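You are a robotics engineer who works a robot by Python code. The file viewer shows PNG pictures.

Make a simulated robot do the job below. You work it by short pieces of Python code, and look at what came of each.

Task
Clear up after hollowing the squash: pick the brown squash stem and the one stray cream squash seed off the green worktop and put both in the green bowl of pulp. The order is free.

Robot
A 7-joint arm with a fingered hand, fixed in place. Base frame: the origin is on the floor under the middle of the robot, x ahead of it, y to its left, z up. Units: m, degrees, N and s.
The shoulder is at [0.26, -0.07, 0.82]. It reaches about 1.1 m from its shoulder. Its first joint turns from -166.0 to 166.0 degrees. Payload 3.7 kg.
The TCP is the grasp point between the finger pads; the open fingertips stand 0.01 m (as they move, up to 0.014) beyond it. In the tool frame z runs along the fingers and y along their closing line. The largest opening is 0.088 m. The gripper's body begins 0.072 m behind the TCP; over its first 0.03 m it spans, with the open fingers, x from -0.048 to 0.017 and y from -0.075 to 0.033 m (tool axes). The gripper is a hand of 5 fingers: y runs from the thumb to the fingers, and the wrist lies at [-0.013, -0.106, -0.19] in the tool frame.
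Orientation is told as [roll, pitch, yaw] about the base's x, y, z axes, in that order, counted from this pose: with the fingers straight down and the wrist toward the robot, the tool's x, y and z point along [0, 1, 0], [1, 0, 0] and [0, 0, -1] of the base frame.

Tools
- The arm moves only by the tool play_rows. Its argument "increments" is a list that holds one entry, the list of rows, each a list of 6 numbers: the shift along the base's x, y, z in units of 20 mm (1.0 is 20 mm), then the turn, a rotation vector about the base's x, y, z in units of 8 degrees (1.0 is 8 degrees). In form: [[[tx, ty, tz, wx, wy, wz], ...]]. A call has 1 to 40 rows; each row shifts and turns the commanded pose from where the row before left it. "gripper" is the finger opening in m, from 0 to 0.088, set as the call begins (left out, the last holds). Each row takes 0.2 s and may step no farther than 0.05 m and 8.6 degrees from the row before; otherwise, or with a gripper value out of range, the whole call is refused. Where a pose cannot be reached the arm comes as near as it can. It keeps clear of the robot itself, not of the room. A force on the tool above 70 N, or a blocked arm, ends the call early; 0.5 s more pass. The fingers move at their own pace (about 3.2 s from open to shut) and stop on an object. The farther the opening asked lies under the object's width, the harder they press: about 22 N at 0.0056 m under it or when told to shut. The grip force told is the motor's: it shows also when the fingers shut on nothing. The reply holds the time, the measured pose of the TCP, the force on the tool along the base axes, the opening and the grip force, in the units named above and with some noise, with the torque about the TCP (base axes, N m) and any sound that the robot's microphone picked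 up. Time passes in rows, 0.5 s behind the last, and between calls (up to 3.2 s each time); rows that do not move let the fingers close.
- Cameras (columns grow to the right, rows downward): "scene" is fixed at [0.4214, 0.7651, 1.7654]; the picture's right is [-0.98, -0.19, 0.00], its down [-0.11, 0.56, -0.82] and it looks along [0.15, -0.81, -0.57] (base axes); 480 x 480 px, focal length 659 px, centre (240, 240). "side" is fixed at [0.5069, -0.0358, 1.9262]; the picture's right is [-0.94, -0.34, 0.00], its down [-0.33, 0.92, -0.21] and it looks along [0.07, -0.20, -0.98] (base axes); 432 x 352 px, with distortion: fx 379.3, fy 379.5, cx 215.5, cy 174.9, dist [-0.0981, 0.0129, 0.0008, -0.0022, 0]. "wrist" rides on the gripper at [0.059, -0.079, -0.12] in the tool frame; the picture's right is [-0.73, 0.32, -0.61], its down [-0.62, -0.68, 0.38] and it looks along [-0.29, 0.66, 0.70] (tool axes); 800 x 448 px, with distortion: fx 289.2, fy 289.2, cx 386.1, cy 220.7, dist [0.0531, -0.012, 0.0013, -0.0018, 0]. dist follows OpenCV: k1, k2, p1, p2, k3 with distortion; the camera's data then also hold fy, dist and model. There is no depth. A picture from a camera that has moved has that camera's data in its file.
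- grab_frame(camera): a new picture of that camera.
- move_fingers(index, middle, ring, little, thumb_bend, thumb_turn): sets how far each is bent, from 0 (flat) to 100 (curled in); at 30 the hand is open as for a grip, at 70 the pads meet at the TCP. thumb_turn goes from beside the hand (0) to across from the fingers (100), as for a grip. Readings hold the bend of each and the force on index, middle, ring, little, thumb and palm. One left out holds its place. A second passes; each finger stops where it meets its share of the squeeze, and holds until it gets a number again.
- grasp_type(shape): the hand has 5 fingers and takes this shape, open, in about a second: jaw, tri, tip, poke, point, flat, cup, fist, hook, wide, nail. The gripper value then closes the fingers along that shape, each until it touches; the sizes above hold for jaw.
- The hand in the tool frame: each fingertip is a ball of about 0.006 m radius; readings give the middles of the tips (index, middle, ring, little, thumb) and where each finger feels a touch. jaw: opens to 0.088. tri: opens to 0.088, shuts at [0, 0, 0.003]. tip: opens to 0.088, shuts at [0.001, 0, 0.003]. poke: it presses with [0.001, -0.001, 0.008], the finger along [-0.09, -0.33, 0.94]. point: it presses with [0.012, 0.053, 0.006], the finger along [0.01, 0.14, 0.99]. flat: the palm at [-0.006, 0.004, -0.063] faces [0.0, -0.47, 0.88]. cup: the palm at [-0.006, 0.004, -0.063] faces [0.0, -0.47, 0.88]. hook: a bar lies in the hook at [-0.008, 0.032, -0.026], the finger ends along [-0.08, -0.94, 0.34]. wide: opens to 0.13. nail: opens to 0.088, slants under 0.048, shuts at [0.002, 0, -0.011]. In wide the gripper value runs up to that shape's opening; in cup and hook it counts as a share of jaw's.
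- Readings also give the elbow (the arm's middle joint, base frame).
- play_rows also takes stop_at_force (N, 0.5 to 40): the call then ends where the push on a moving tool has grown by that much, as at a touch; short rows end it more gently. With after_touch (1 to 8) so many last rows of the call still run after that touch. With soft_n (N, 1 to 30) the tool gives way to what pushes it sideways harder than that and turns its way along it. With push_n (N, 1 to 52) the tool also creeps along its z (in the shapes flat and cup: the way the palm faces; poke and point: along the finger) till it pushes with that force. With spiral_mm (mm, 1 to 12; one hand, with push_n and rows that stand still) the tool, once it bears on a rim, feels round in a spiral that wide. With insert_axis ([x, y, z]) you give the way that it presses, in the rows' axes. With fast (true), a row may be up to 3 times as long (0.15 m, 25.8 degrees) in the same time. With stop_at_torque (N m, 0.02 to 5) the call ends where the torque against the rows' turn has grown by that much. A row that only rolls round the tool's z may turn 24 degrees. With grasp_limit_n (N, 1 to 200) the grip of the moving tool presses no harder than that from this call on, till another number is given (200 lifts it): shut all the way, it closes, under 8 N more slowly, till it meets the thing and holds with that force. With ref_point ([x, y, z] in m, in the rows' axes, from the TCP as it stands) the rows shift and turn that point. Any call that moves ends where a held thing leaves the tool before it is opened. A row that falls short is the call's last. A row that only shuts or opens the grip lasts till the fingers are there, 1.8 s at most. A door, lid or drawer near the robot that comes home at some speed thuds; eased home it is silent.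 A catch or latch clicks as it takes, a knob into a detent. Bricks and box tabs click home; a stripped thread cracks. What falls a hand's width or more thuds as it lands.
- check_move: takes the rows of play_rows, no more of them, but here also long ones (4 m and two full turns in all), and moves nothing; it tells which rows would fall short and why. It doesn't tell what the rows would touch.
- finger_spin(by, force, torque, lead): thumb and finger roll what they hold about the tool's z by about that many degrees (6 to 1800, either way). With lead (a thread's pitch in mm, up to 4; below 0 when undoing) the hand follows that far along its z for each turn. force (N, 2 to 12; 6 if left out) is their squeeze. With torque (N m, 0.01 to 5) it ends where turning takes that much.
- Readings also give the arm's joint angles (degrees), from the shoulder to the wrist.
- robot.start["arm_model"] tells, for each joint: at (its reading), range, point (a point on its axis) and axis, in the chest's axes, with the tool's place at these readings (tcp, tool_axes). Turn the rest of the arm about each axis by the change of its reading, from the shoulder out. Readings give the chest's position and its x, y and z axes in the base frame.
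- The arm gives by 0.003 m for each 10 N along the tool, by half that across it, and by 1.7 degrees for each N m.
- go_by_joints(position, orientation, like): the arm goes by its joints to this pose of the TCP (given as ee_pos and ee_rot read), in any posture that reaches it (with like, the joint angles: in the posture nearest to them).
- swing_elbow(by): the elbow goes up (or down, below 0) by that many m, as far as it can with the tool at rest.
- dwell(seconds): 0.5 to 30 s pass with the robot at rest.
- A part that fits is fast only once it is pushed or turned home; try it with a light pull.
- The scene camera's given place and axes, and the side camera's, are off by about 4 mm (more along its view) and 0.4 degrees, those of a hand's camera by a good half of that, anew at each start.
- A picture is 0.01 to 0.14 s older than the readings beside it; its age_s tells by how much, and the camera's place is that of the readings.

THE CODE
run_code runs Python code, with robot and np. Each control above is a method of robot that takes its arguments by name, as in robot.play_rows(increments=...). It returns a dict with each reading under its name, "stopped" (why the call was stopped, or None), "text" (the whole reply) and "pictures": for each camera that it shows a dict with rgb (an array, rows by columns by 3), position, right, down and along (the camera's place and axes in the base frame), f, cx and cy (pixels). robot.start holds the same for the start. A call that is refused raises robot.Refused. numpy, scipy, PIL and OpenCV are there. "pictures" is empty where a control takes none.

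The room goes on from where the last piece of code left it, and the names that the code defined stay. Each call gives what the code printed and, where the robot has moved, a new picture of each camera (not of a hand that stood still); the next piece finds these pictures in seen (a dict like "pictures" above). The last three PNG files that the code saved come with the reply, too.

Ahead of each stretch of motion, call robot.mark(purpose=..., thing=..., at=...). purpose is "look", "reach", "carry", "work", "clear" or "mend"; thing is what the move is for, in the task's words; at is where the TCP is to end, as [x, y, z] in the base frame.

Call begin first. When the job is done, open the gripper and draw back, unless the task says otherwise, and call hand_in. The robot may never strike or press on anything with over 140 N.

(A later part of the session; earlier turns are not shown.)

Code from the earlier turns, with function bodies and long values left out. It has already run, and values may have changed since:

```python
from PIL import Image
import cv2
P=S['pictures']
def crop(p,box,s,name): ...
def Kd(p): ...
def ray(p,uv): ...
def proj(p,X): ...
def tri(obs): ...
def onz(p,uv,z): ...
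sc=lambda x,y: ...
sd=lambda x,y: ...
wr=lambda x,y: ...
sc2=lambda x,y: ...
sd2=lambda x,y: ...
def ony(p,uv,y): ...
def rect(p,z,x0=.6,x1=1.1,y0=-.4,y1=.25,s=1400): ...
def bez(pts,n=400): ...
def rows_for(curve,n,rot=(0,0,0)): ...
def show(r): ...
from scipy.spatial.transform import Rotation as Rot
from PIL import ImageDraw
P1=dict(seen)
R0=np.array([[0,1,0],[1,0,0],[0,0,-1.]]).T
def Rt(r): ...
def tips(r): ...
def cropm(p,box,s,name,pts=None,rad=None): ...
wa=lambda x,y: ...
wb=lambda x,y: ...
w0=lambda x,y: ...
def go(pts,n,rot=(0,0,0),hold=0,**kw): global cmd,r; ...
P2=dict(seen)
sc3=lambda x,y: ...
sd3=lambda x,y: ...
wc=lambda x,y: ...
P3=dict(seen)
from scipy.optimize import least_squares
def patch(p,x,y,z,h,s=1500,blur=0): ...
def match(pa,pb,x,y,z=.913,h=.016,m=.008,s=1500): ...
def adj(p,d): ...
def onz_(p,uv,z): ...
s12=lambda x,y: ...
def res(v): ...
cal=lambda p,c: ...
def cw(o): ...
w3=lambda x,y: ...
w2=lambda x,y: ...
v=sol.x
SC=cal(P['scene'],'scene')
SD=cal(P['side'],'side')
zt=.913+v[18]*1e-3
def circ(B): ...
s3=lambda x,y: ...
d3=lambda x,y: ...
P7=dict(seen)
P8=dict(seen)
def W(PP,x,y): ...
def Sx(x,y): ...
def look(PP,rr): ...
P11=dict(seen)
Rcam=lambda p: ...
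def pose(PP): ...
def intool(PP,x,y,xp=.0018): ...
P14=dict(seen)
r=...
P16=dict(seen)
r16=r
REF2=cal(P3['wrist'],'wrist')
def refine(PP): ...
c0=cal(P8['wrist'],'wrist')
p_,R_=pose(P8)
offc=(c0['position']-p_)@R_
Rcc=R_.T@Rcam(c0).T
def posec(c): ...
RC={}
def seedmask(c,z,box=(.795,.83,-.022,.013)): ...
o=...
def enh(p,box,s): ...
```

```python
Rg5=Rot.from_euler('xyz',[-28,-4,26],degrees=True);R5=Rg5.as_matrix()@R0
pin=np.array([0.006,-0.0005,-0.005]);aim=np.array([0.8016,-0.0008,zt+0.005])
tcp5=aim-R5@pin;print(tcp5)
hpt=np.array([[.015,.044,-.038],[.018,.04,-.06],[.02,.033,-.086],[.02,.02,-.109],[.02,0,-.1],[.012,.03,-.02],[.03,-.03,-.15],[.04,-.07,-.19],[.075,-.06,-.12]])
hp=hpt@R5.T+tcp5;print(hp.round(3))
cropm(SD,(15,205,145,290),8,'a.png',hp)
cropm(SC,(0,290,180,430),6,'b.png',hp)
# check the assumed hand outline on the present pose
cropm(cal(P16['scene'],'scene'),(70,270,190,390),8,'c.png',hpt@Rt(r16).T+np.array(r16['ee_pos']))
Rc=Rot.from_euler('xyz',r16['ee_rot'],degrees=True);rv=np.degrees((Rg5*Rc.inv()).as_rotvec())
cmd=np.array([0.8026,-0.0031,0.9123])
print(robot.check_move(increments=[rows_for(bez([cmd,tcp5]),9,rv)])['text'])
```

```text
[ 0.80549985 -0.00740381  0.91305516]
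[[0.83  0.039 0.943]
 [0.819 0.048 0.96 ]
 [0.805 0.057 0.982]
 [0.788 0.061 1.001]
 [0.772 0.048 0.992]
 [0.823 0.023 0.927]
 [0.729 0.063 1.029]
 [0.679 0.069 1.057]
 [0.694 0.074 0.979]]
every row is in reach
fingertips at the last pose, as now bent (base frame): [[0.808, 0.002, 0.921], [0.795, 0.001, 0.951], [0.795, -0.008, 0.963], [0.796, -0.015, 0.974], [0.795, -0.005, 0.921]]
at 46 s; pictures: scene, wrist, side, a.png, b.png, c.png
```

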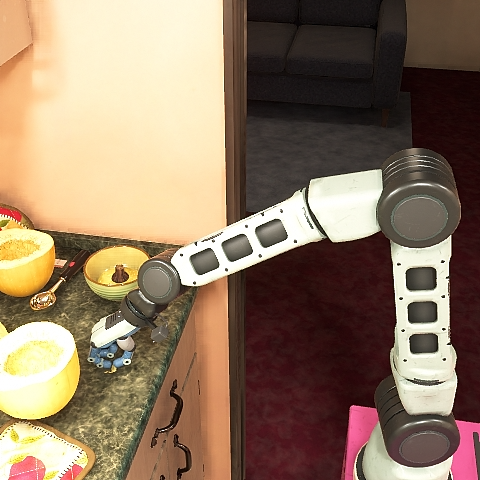

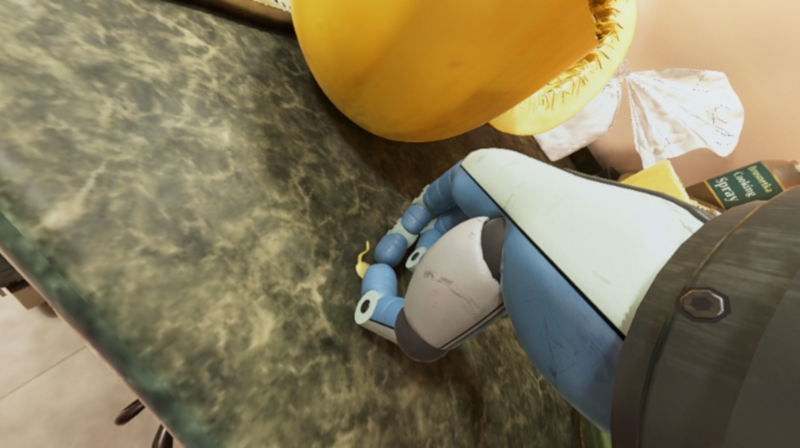

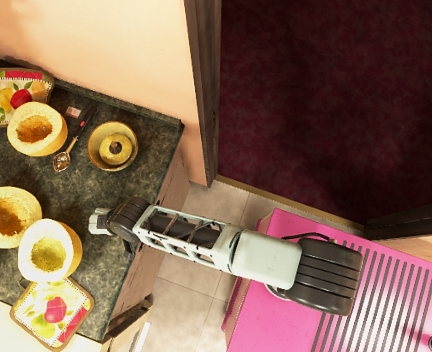

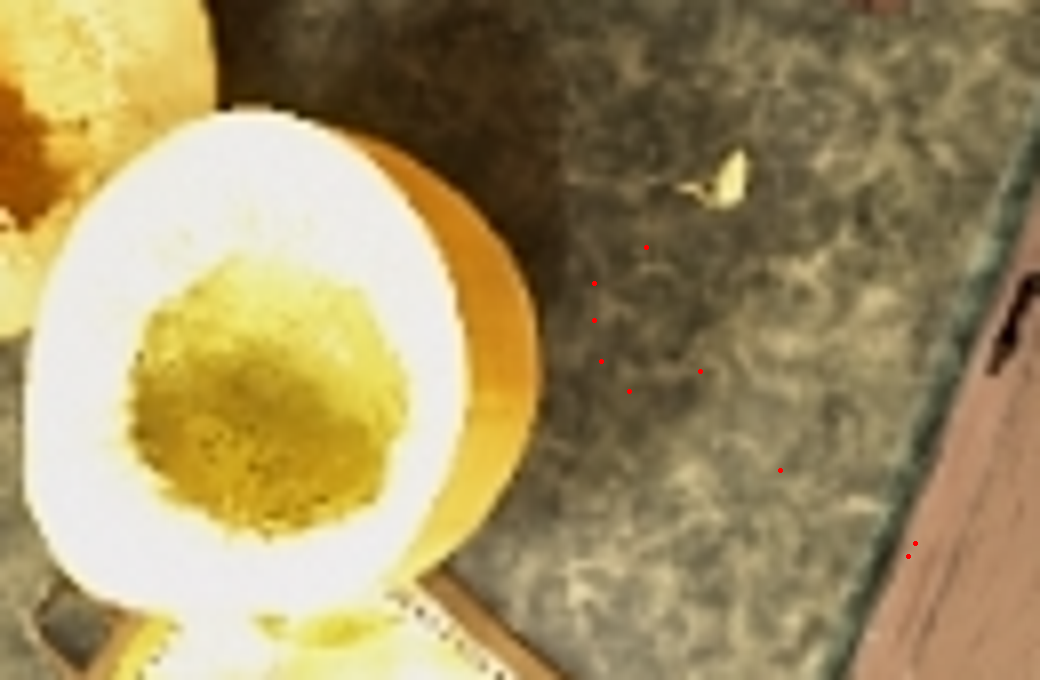

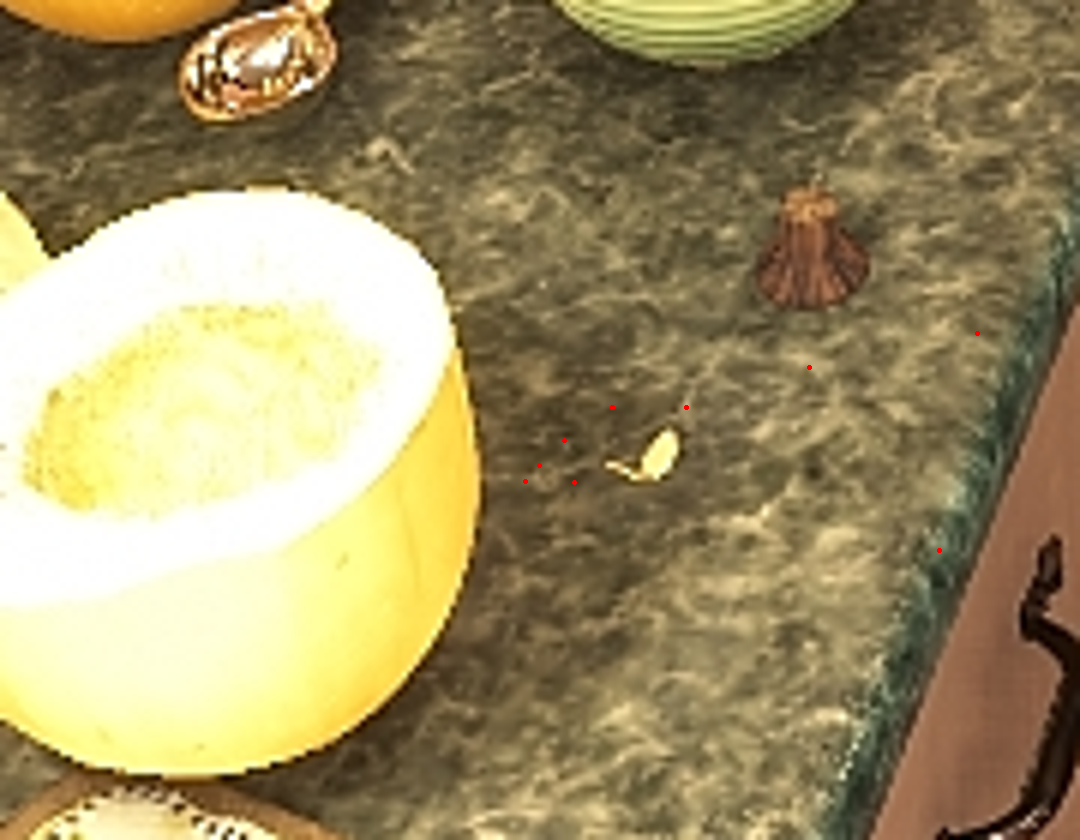

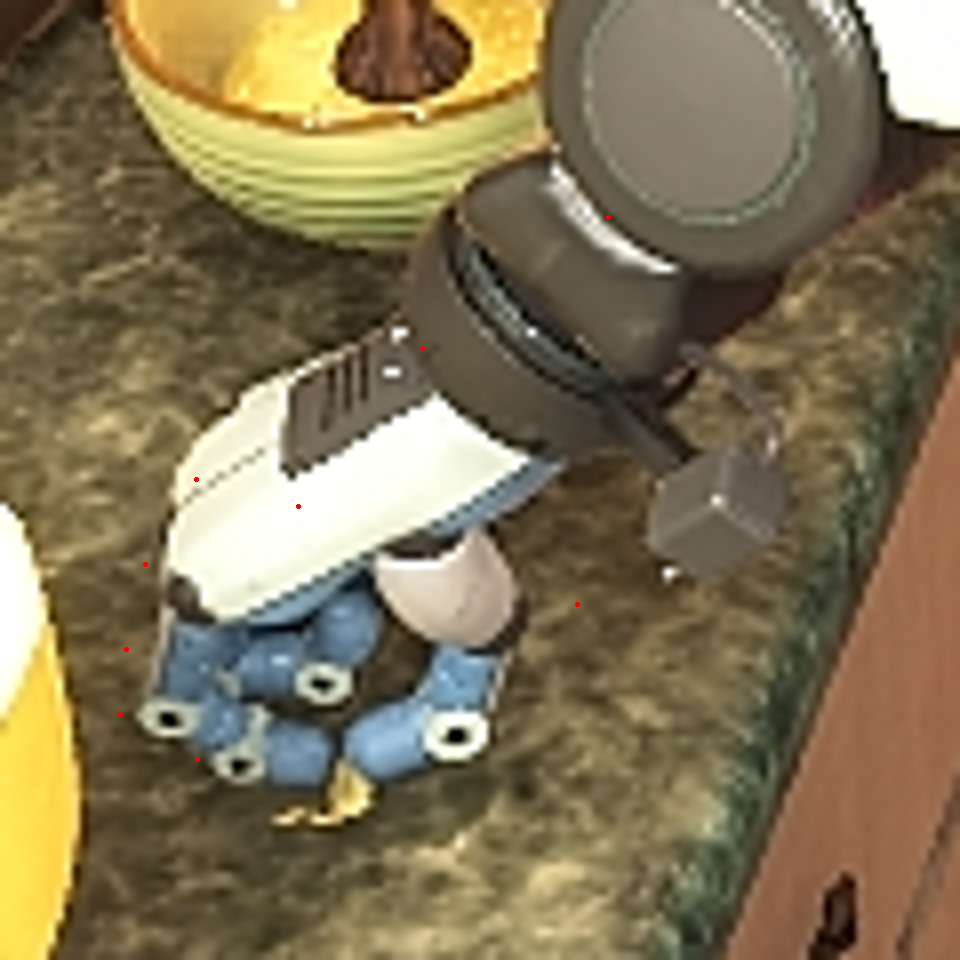

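```python
robot.mark(purpose="mend",thing="cream squash seed",at=[0.8055,-0.0074,0.908])
go([(cmd+tcp5)/2+[0,0,0.003],tcp5],10,rot=rv,gripper=0.011)
```

```text
t: 48.8
ee_pos: [0.8053, -0.0097, 0.9128]
ee_rot: [-28.1, -3.8, 26.1]
ft_force: [0.9, -0.1, -0.1]
ft_torque: [0.03, 0.0, -0.01]
width: 0.0087
finger_force: 0.1
shape: nail
bend: [73.0, 93.0, 95.0, 97.0, 50.0, 100.0]
finger forces: [0.1, 0.0, 0.0, 0.0, 0.0, 0.0]
fingertips: [[0.0029, 0.011, -0.0102], [-0.0064, -0.0031, -0.0397], [-0.0197, -0.0058, -0.0471], [-0.0315, -0.0077, -0.0518], [0.0021, -0.0129, -0.011]]
joint angles: [-24.7, 1.2, -13.6, 124.3, -57.7, 13.2, 28.6]
elbow: [0.3127, -0.0587, 1.2873]
joints allow a turn about the tool's z of: [0.0, 0.0]
chest position: [0.261, -0.0012, 0.82]
chest axes: [[1.0, 0.0, -0.001], [0.0, 1.0, 0.0002], [0.001, -0.0002, 1.0]]
at 49 s; pictures: scene, wrist, side
```

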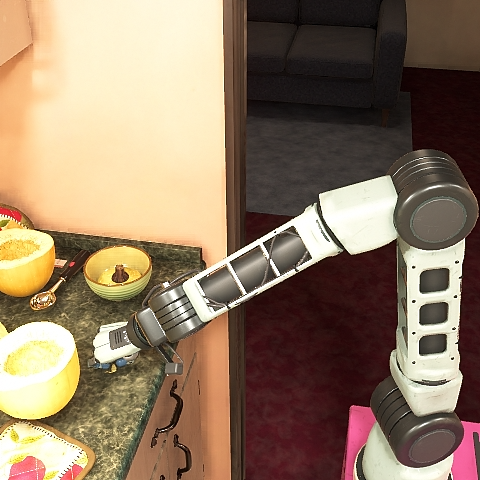

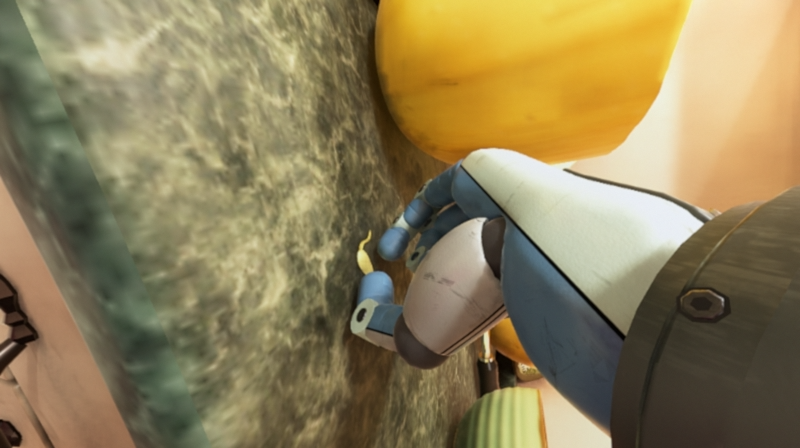

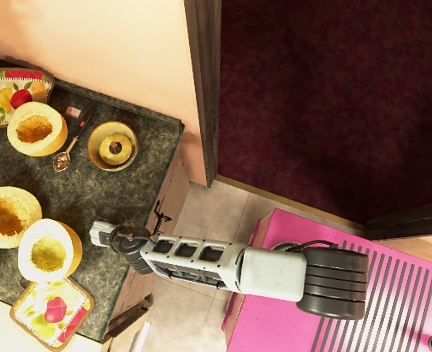

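```python
def refine(PP):
    p=cal(PP['wrist'],'wrist')
    for it in range(2):
        X=[];U=[]
        for x in np.arange(.73,.90,.008):
            for y in np.arange(-.06,.10,.008):
                if np.hypot(x-.808,y+.003)<.022 or np.hypot(x-.787,y+.095)<.045: continue
                uv=match(REF3,p,x,y,z=zt,h=.008,m=.004,s=2500)
                if uv is not None: X.append([x,y,zt]);U.append(uv)
        X=np.array(X);U=np.array(U)
        s_=least_squares(lambda d:np.r_[((proj(adj(p,d),X)-U)/.15).ravel(),d[3:]/.2],np.zeros(6),loss='cauchy');p=adj(p,s_.x)
    return p,len(X),np.median(np.abs(s_.fun))*.15
REF3=dict(REF2);REF3['position']=REF2['position']+[-0.0002,0.0012,0]
def look2(PP,rr,cx=.802,cy=-.002):
    c,k,e=refine(PP);p,R=posec(c);print('pnp',k,round(e,2),p.round(4),rr['ee_pos'])
    ft=np.array(rr['fingertips'])[[0,4]];nl=ft+[[.0037,-.0029,.0063],[.0042,.0025,.0063]]
    N=nl@R.T+p;T_=ft@R.T+p;print('nails',N.round(4),'mid',N.mean(0).round(4))
    if 'touch' in rr:
        for t in rr['touch']:
            if t is not None and not isinstance(t,str): print('touch',(np.array(t)@R.T+p).round(4))
    G=N.copy();G[:,2]=zt+.001
    cropm(c,(330,205,450,335),8,'a.png',np.r_[N,G])
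    cropm(cal(PP['scene'],'scene'),(75,325,150,390),12,'b.png',N)
    im=Image.fromarray(np.hstack([rect(q,zt+.001,cx-.02,cx+.02,cy-.02,cy+.02,12000) for q in (c,cal(PP['scene'],'scene'),cal(PP['side'],'side'))]));d=ImageDraw.Draw(im)
    for g in G:
        for o in (0,480,960):
            x,y=(cy+.02-g[1])*12000+o,(cx+.02-g[0])*12000;d.ellipse([x-3,y-3,x+3,y+3],fill='red')
    im.save('c.png');return c,p,R
P17=dict(seen);r17=r;c17=look2(P17,r17)
```

```text
pnp 166 0.14 [ 0.8051 -0.0088  0.9127] [0.8053, -0.0097, 0.9128]
nails [[ 0.809   0.0016  0.9136]
 [ 0.7923 -0.0064  0.9132]] mid [ 0.8006 -0.0024  0.9134]
at 49 s; pictures: a.png, b.png, c.png
```

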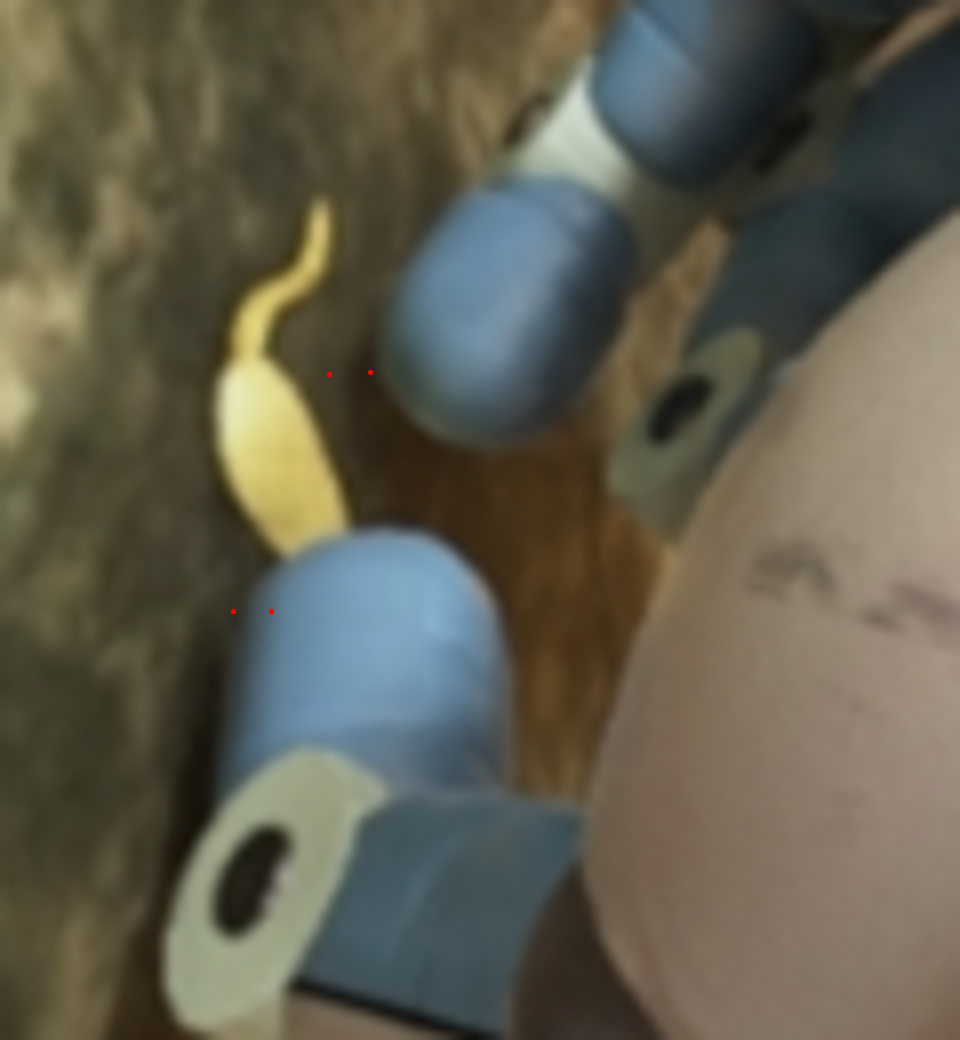

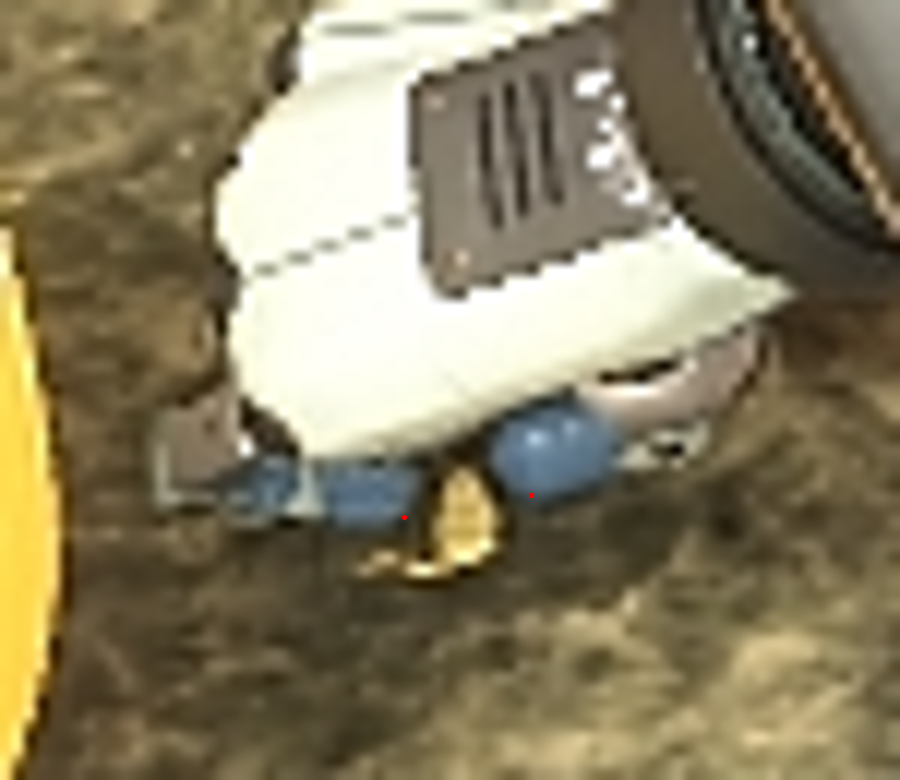

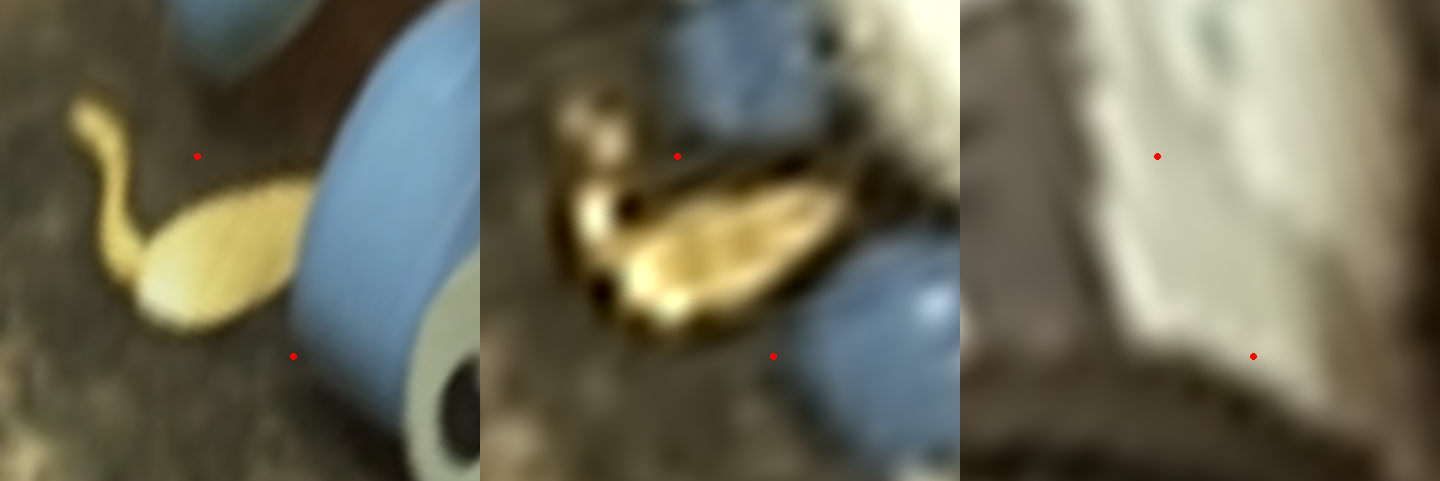

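```python
rows=[[0.015,0.03,-0.08,0,0,0]]*2+[[0]*6]*3
try:
    r=robot.play_rows(increments=[rows],push_n=5,insert_axis=[0,0,-1]);show(r)
except robot.Refused as e: print('refused',e)
```

```text
t: 50.0
ee_pos: [0.8061, -0.008, 0.9072]
ee_rot: [-27.9, -3.8, 26.0]
ft_force: [0.6, -0.7, 4.5]
mean force: [-0.61, -1.27, 5.33]
ft_torque: [0.02, 0.03, 0.01]
width: 0.012
finger_force: 0.0
shape: nail
bend: [73.0, 93.0, 95.0, 97.0, 50.0, 100.0]
finger forces: [0.4, 0.0, 0.0, 0.0, 3.5, 0.0]
fingertips: [[0.0019, 0.0128, -0.0119], [-0.0064, -0.0031, -0.0397], [-0.0197, -0.0058, -0.0471], [-0.0315, -0.0077, -0.0518], [0.0007, -0.0124, -0.0115]]
touch: [[0.0052, 0.0078, -0.0051], -, -, -, [0.0061, -0.0079, -0.0057]]
joint angles: [-24.8, 1.6, -13.7, 124.6, -60.1, 12.8, 31.3]
elbow: [0.3137, -0.0559, 1.2862]
joints allow a turn about the tool's z of: [0.0, 0.0]
chest position: [0.2609, -0.0012, 0.82]
chest axes: [[1.0, 0.0, -0.0009], [0.0, 1.0, 0.0002], [0.0009, -0.0002, 1.0]]
at 50 s; pictures: scene, wrist, side
```

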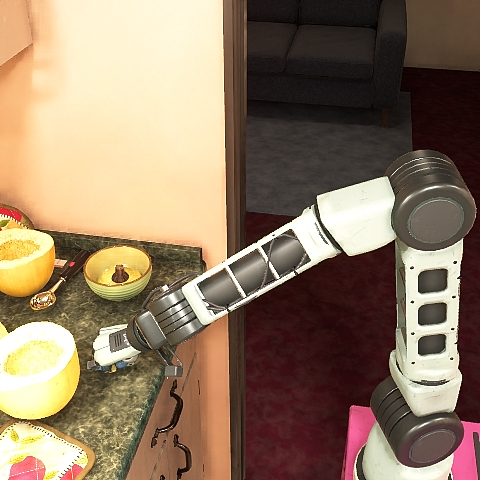

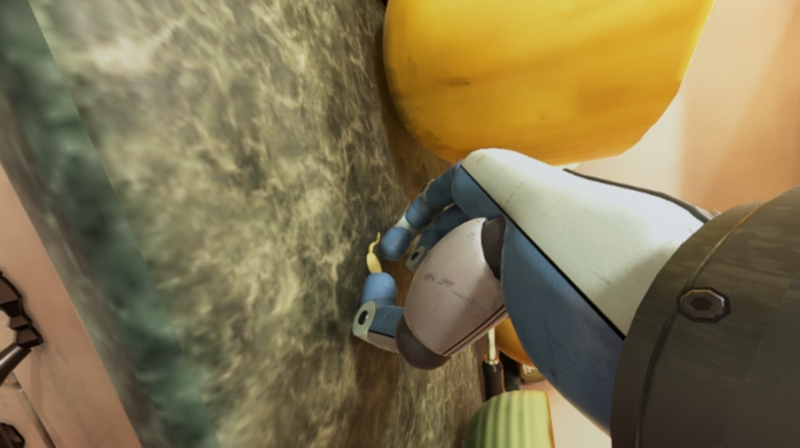

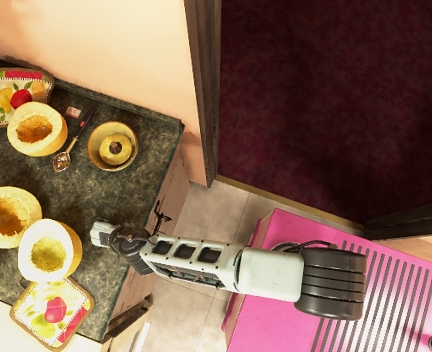

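```python
P18=dict(seen);r18=r;print(r18.get('touch'));c18=look2(P18,r18)
```

```text
[[0.0052, 0.0078, -0.0051], None, None, None, [0.0061, -0.0079, -0.0057]]
pnp 144 0.14 [ 0.8057 -0.0075  0.9073] [0.8061, -0.008, 0.9072]
nails [[ 0.8111  0.0036  0.9103]
 [ 0.7937 -0.0058  0.9089]] mid [ 0.8024 -0.0011  0.9096]
touch [0.8095 0.0021 0.9099]
touch [ 0.7949 -0.0037  0.9089]
at 50 s; pictures: a.png, b.png, c.png
```

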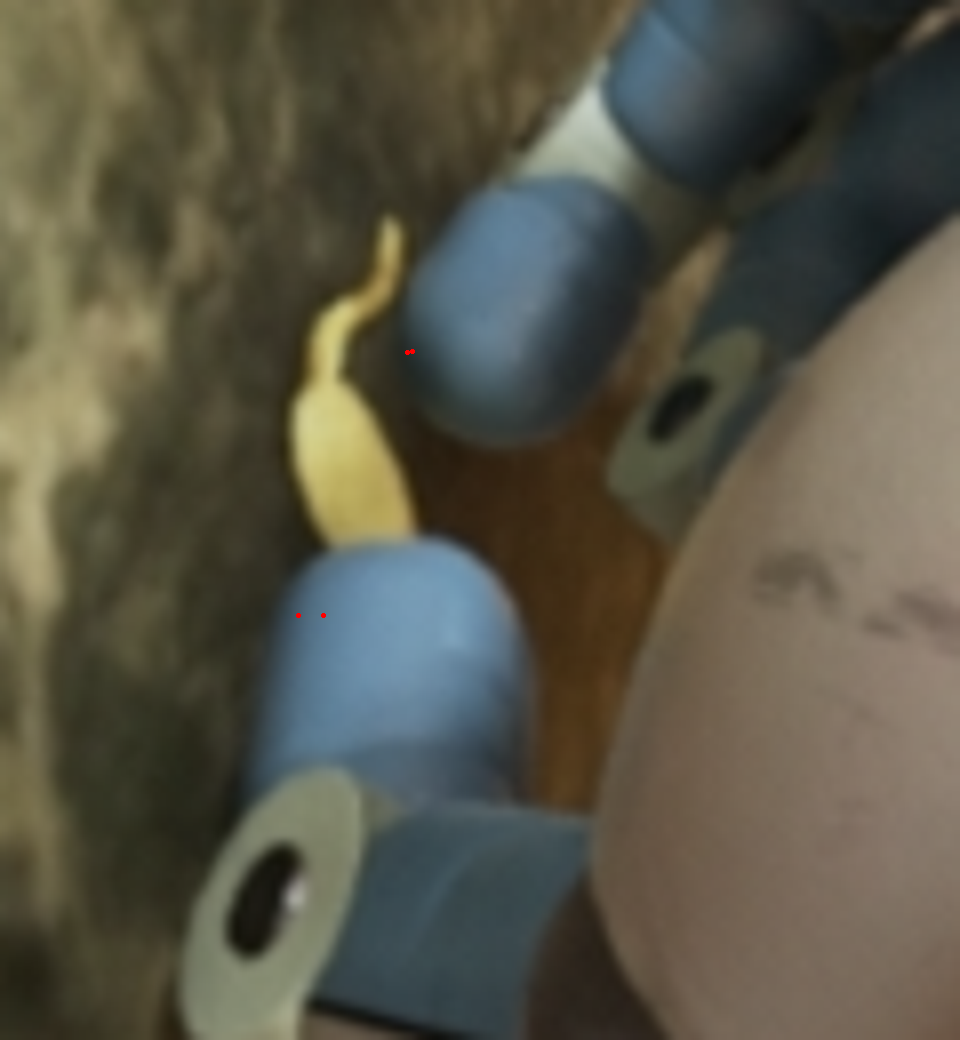

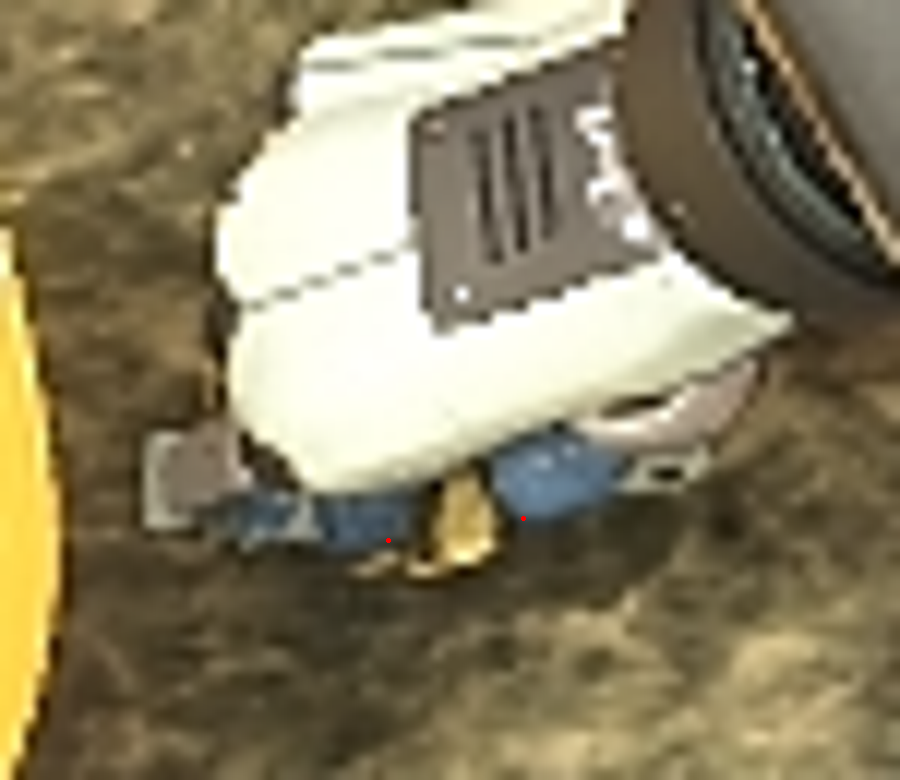

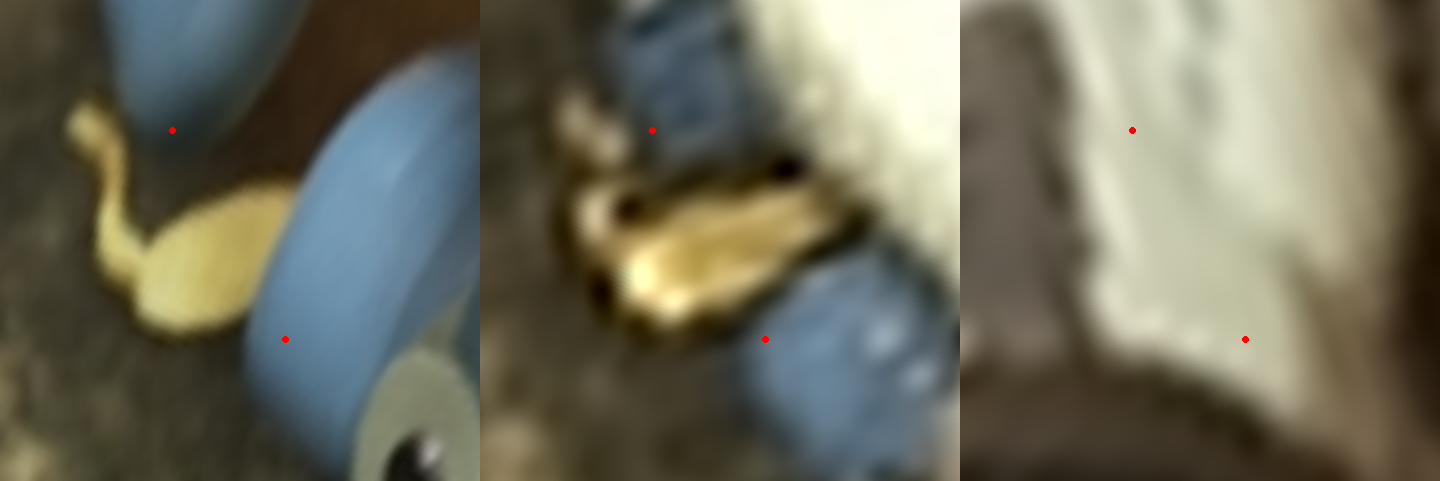

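```python
r=robot.play_rows(increments=[[[0]*6]*4],gripper=0.005,grasp_limit_n=1,push_n=5,insert_axis=[0,0,-1]);show(r)
```

```text
t: 51.0
ee_pos: [0.8063, -0.0077, 0.907]
ee_rot: [-28.1, -3.9, 25.9]
ft_force: [0.6, -1.7, 3.2]
mean force: [-0.21, -1.16, 4.29]
ft_torque: [0.05, 0.04, -0.03]
width: 0.0117
finger_force: 0.8
shape: nail
bend: [73.0, 94.0, 96.0, 97.0, 50.0, 100.0]
finger forces: [2.2, 0.0, 0.1, 0.0, 1.9, 0.1]
fingertips: [[0.0022, 0.0108, -0.0106], [-0.0071, -0.0034, -0.0409], [-0.0208, -0.0057, -0.0472], [-0.0317, -0.0068, -0.0535], [0.0017, -0.0129, -0.013]]
touch: [[0.0061, 0.0069, -0.0046], -, -, -, [0.0059, -0.0088, -0.0058]]
joint angles: [-24.9, 1.7, -13.7, 124.6, -60.5, 12.8, 31.7]
elbow: [0.3137, -0.0559, 1.2862]
joints allow a turn about the tool's z of: [0.0, 0.0]
chest position: [0.2609, -0.0012, 0.82]
chest axes: [[1.0, 0.0, -0.0009], [0.0, 1.0, 0.0003], [0.0009, -0.0003, 1.0]]
at 51 s; pictures: scene, wrist, side
```

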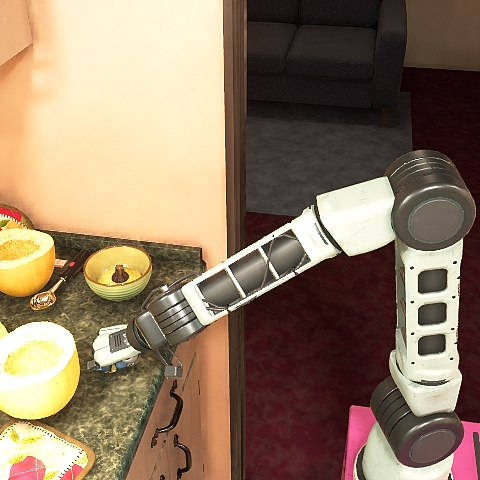

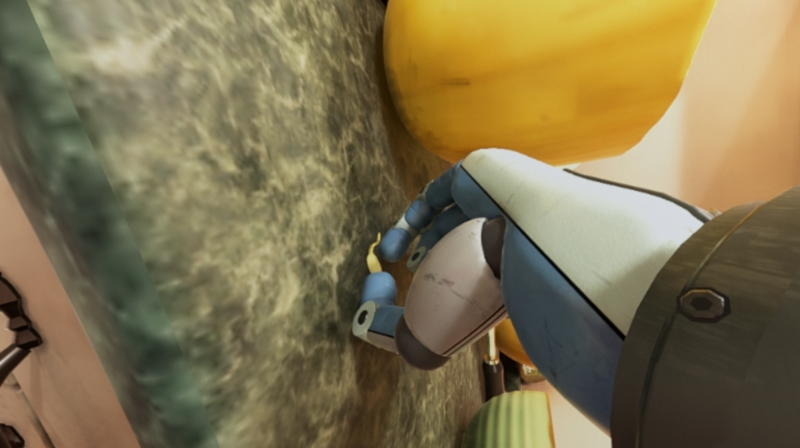

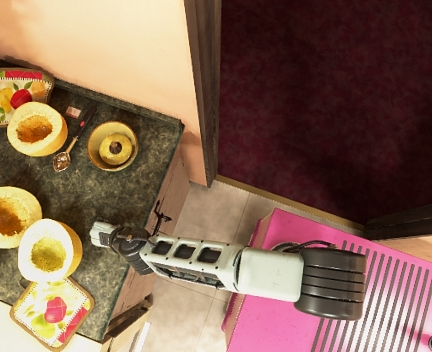

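```python
P19=dict(seen);r19=r;c19=look2(P19,r19)
```

```text
pnp 144 0.14 [ 0.8059 -0.0072  0.9071] [0.8063, -0.0077, 0.907]
nails [[ 0.8098  0.0027  0.9087]
 [ 0.7927 -0.0044  0.9095]] mid [ 8.012e-01 -9.000e-04  9.091e-01]
touch [0.8087 0.0025 0.9088]
touch [ 0.7944 -0.004   0.9088]
at 51 s; pictures: a.png, b.png, c.png
```

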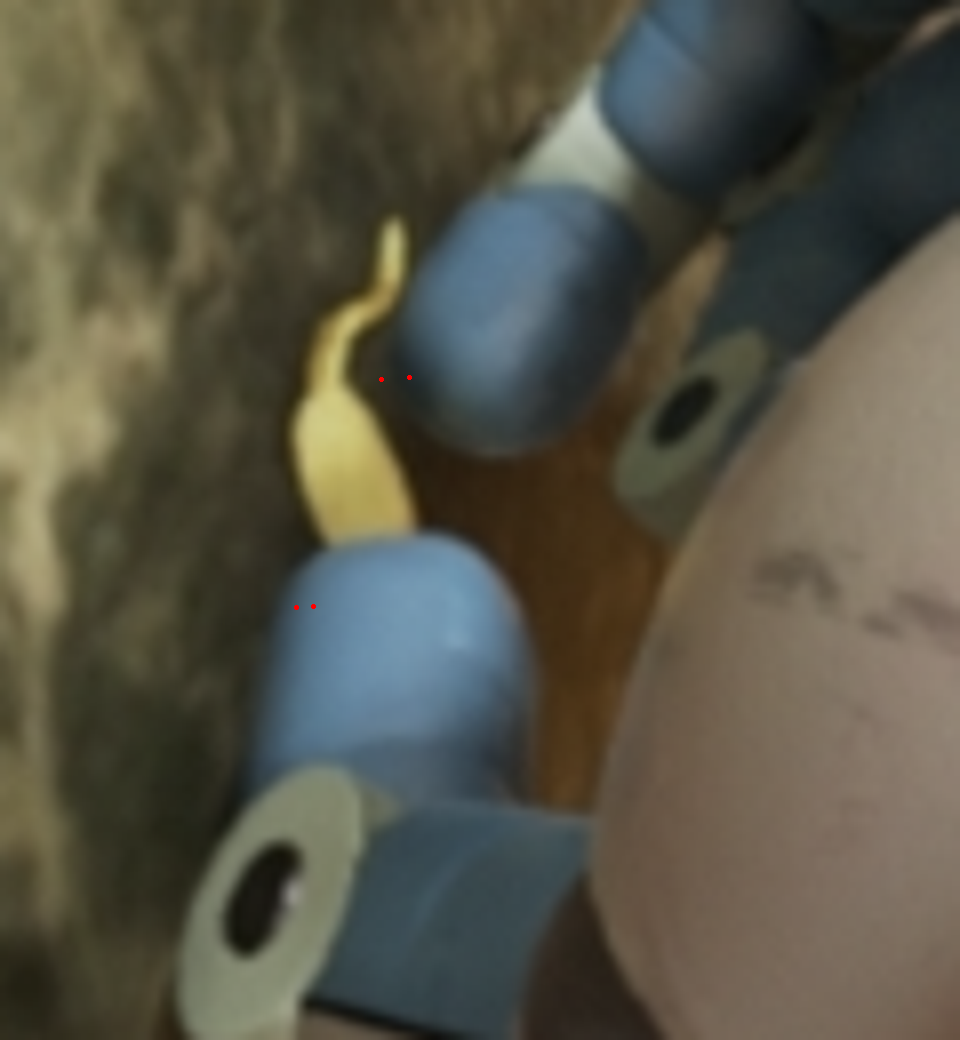

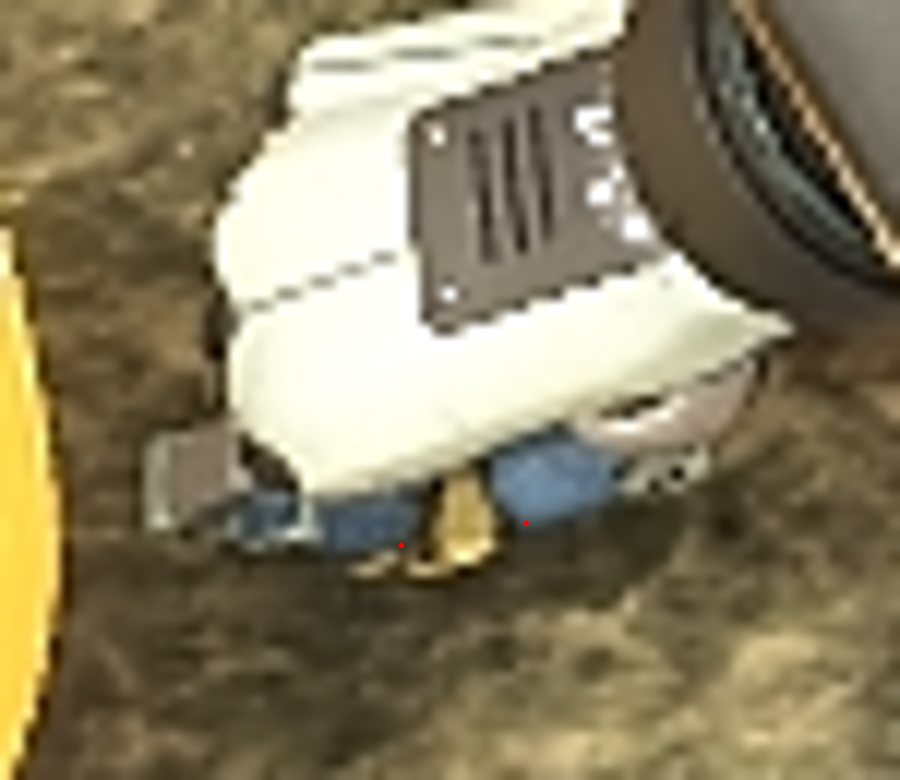

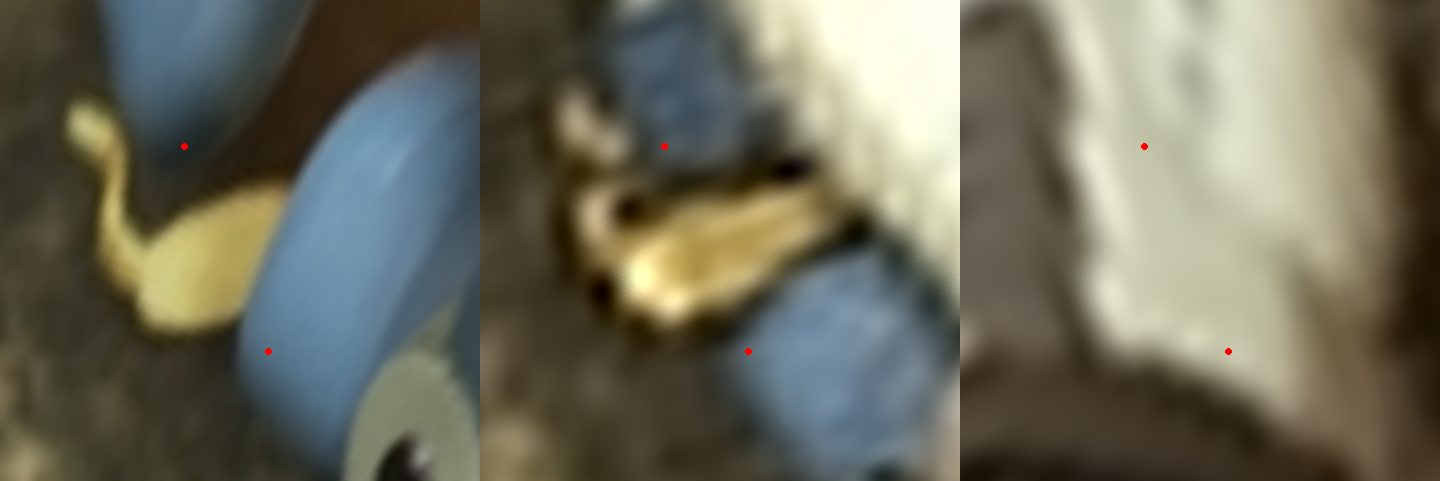

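```python
r=robot.play_rows(increments=[[[0]*6]*4],grasp_limit_n=2.5,push_n=3.5,insert_axis=[0,0,-1]);show(r)
```

```text
t: 52.0
ee_pos: [0.8063, -0.0077, 0.9069]
ee_rot: [-28.0, -3.9, 26.0]
ft_force: [1.0, 0.1, 3.8]
mean force: [0.38, -0.17, 3.62]
ft_torque: [0.04, 0.03, 0.03]
width: 0.0102
finger_force: 2.3
shape: nail
bend: [74.0, 96.0, 98.0, 99.0, 50.0, 100.0]
finger forces: [2.1, 0.0, 0.1, 0.1, 1.4, 0.0]
fingertips: [[0.0025, 0.0096, -0.011], [-0.0065, -0.0033, -0.0439], [-0.0212, -0.0062, -0.0498], [-0.0314, -0.0055, -0.0551], [0.0012, -0.0103, -0.0129]]
touch: [[0.0069, 0.0058, -0.0047], -, -, -, [0.0061, -0.0091, -0.0071]]
joint angles: [-24.9, 1.6, -13.7, 124.6, -60.5, 12.7, 31.7]
elbow: [0.3137, -0.0559, 1.2862]
joints allow a turn about the tool's z of: [0.0, 0.0]
chest position: [0.2609, -0.0012, 0.82]
chest axes: [[1.0, 0.0, -0.0009], [0.0, 1.0, 0.0002], [0.0009, -0.0002, 1.0]]
at 52 s; pictures: scene, wrist, side
```

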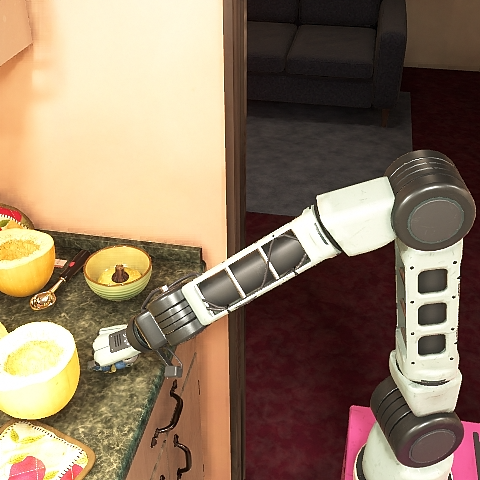

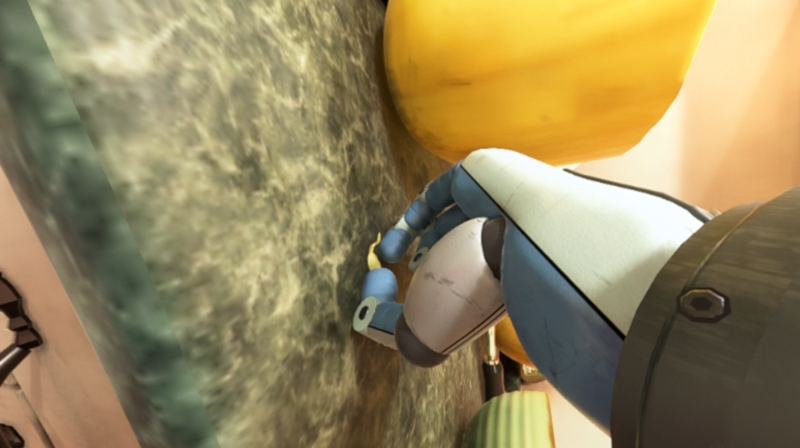

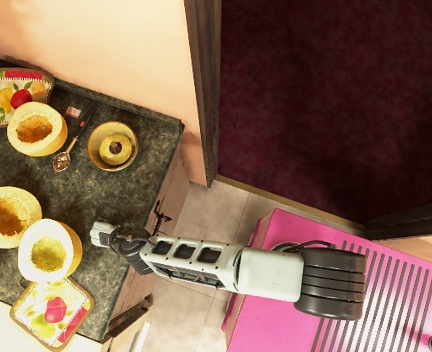

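```python
P20=dict(seen);r20=r;c20=look2(P20,r20)
```

```text
pnp 142 0.13 [ 0.8059 -0.0072  0.907 ] [0.8063, -0.0077, 0.9069]
nails [[ 0.8084  0.0026  0.9087]
 [ 0.7952 -0.0036  0.9098]] mid [ 8.018e-01 -5.000e-04  9.092e-01]
touch [0.8074 0.0028 0.9083]
touch [ 0.7937 -0.0034  0.9098]
at 52 s; pictures: a.png, b.png, c.png
```

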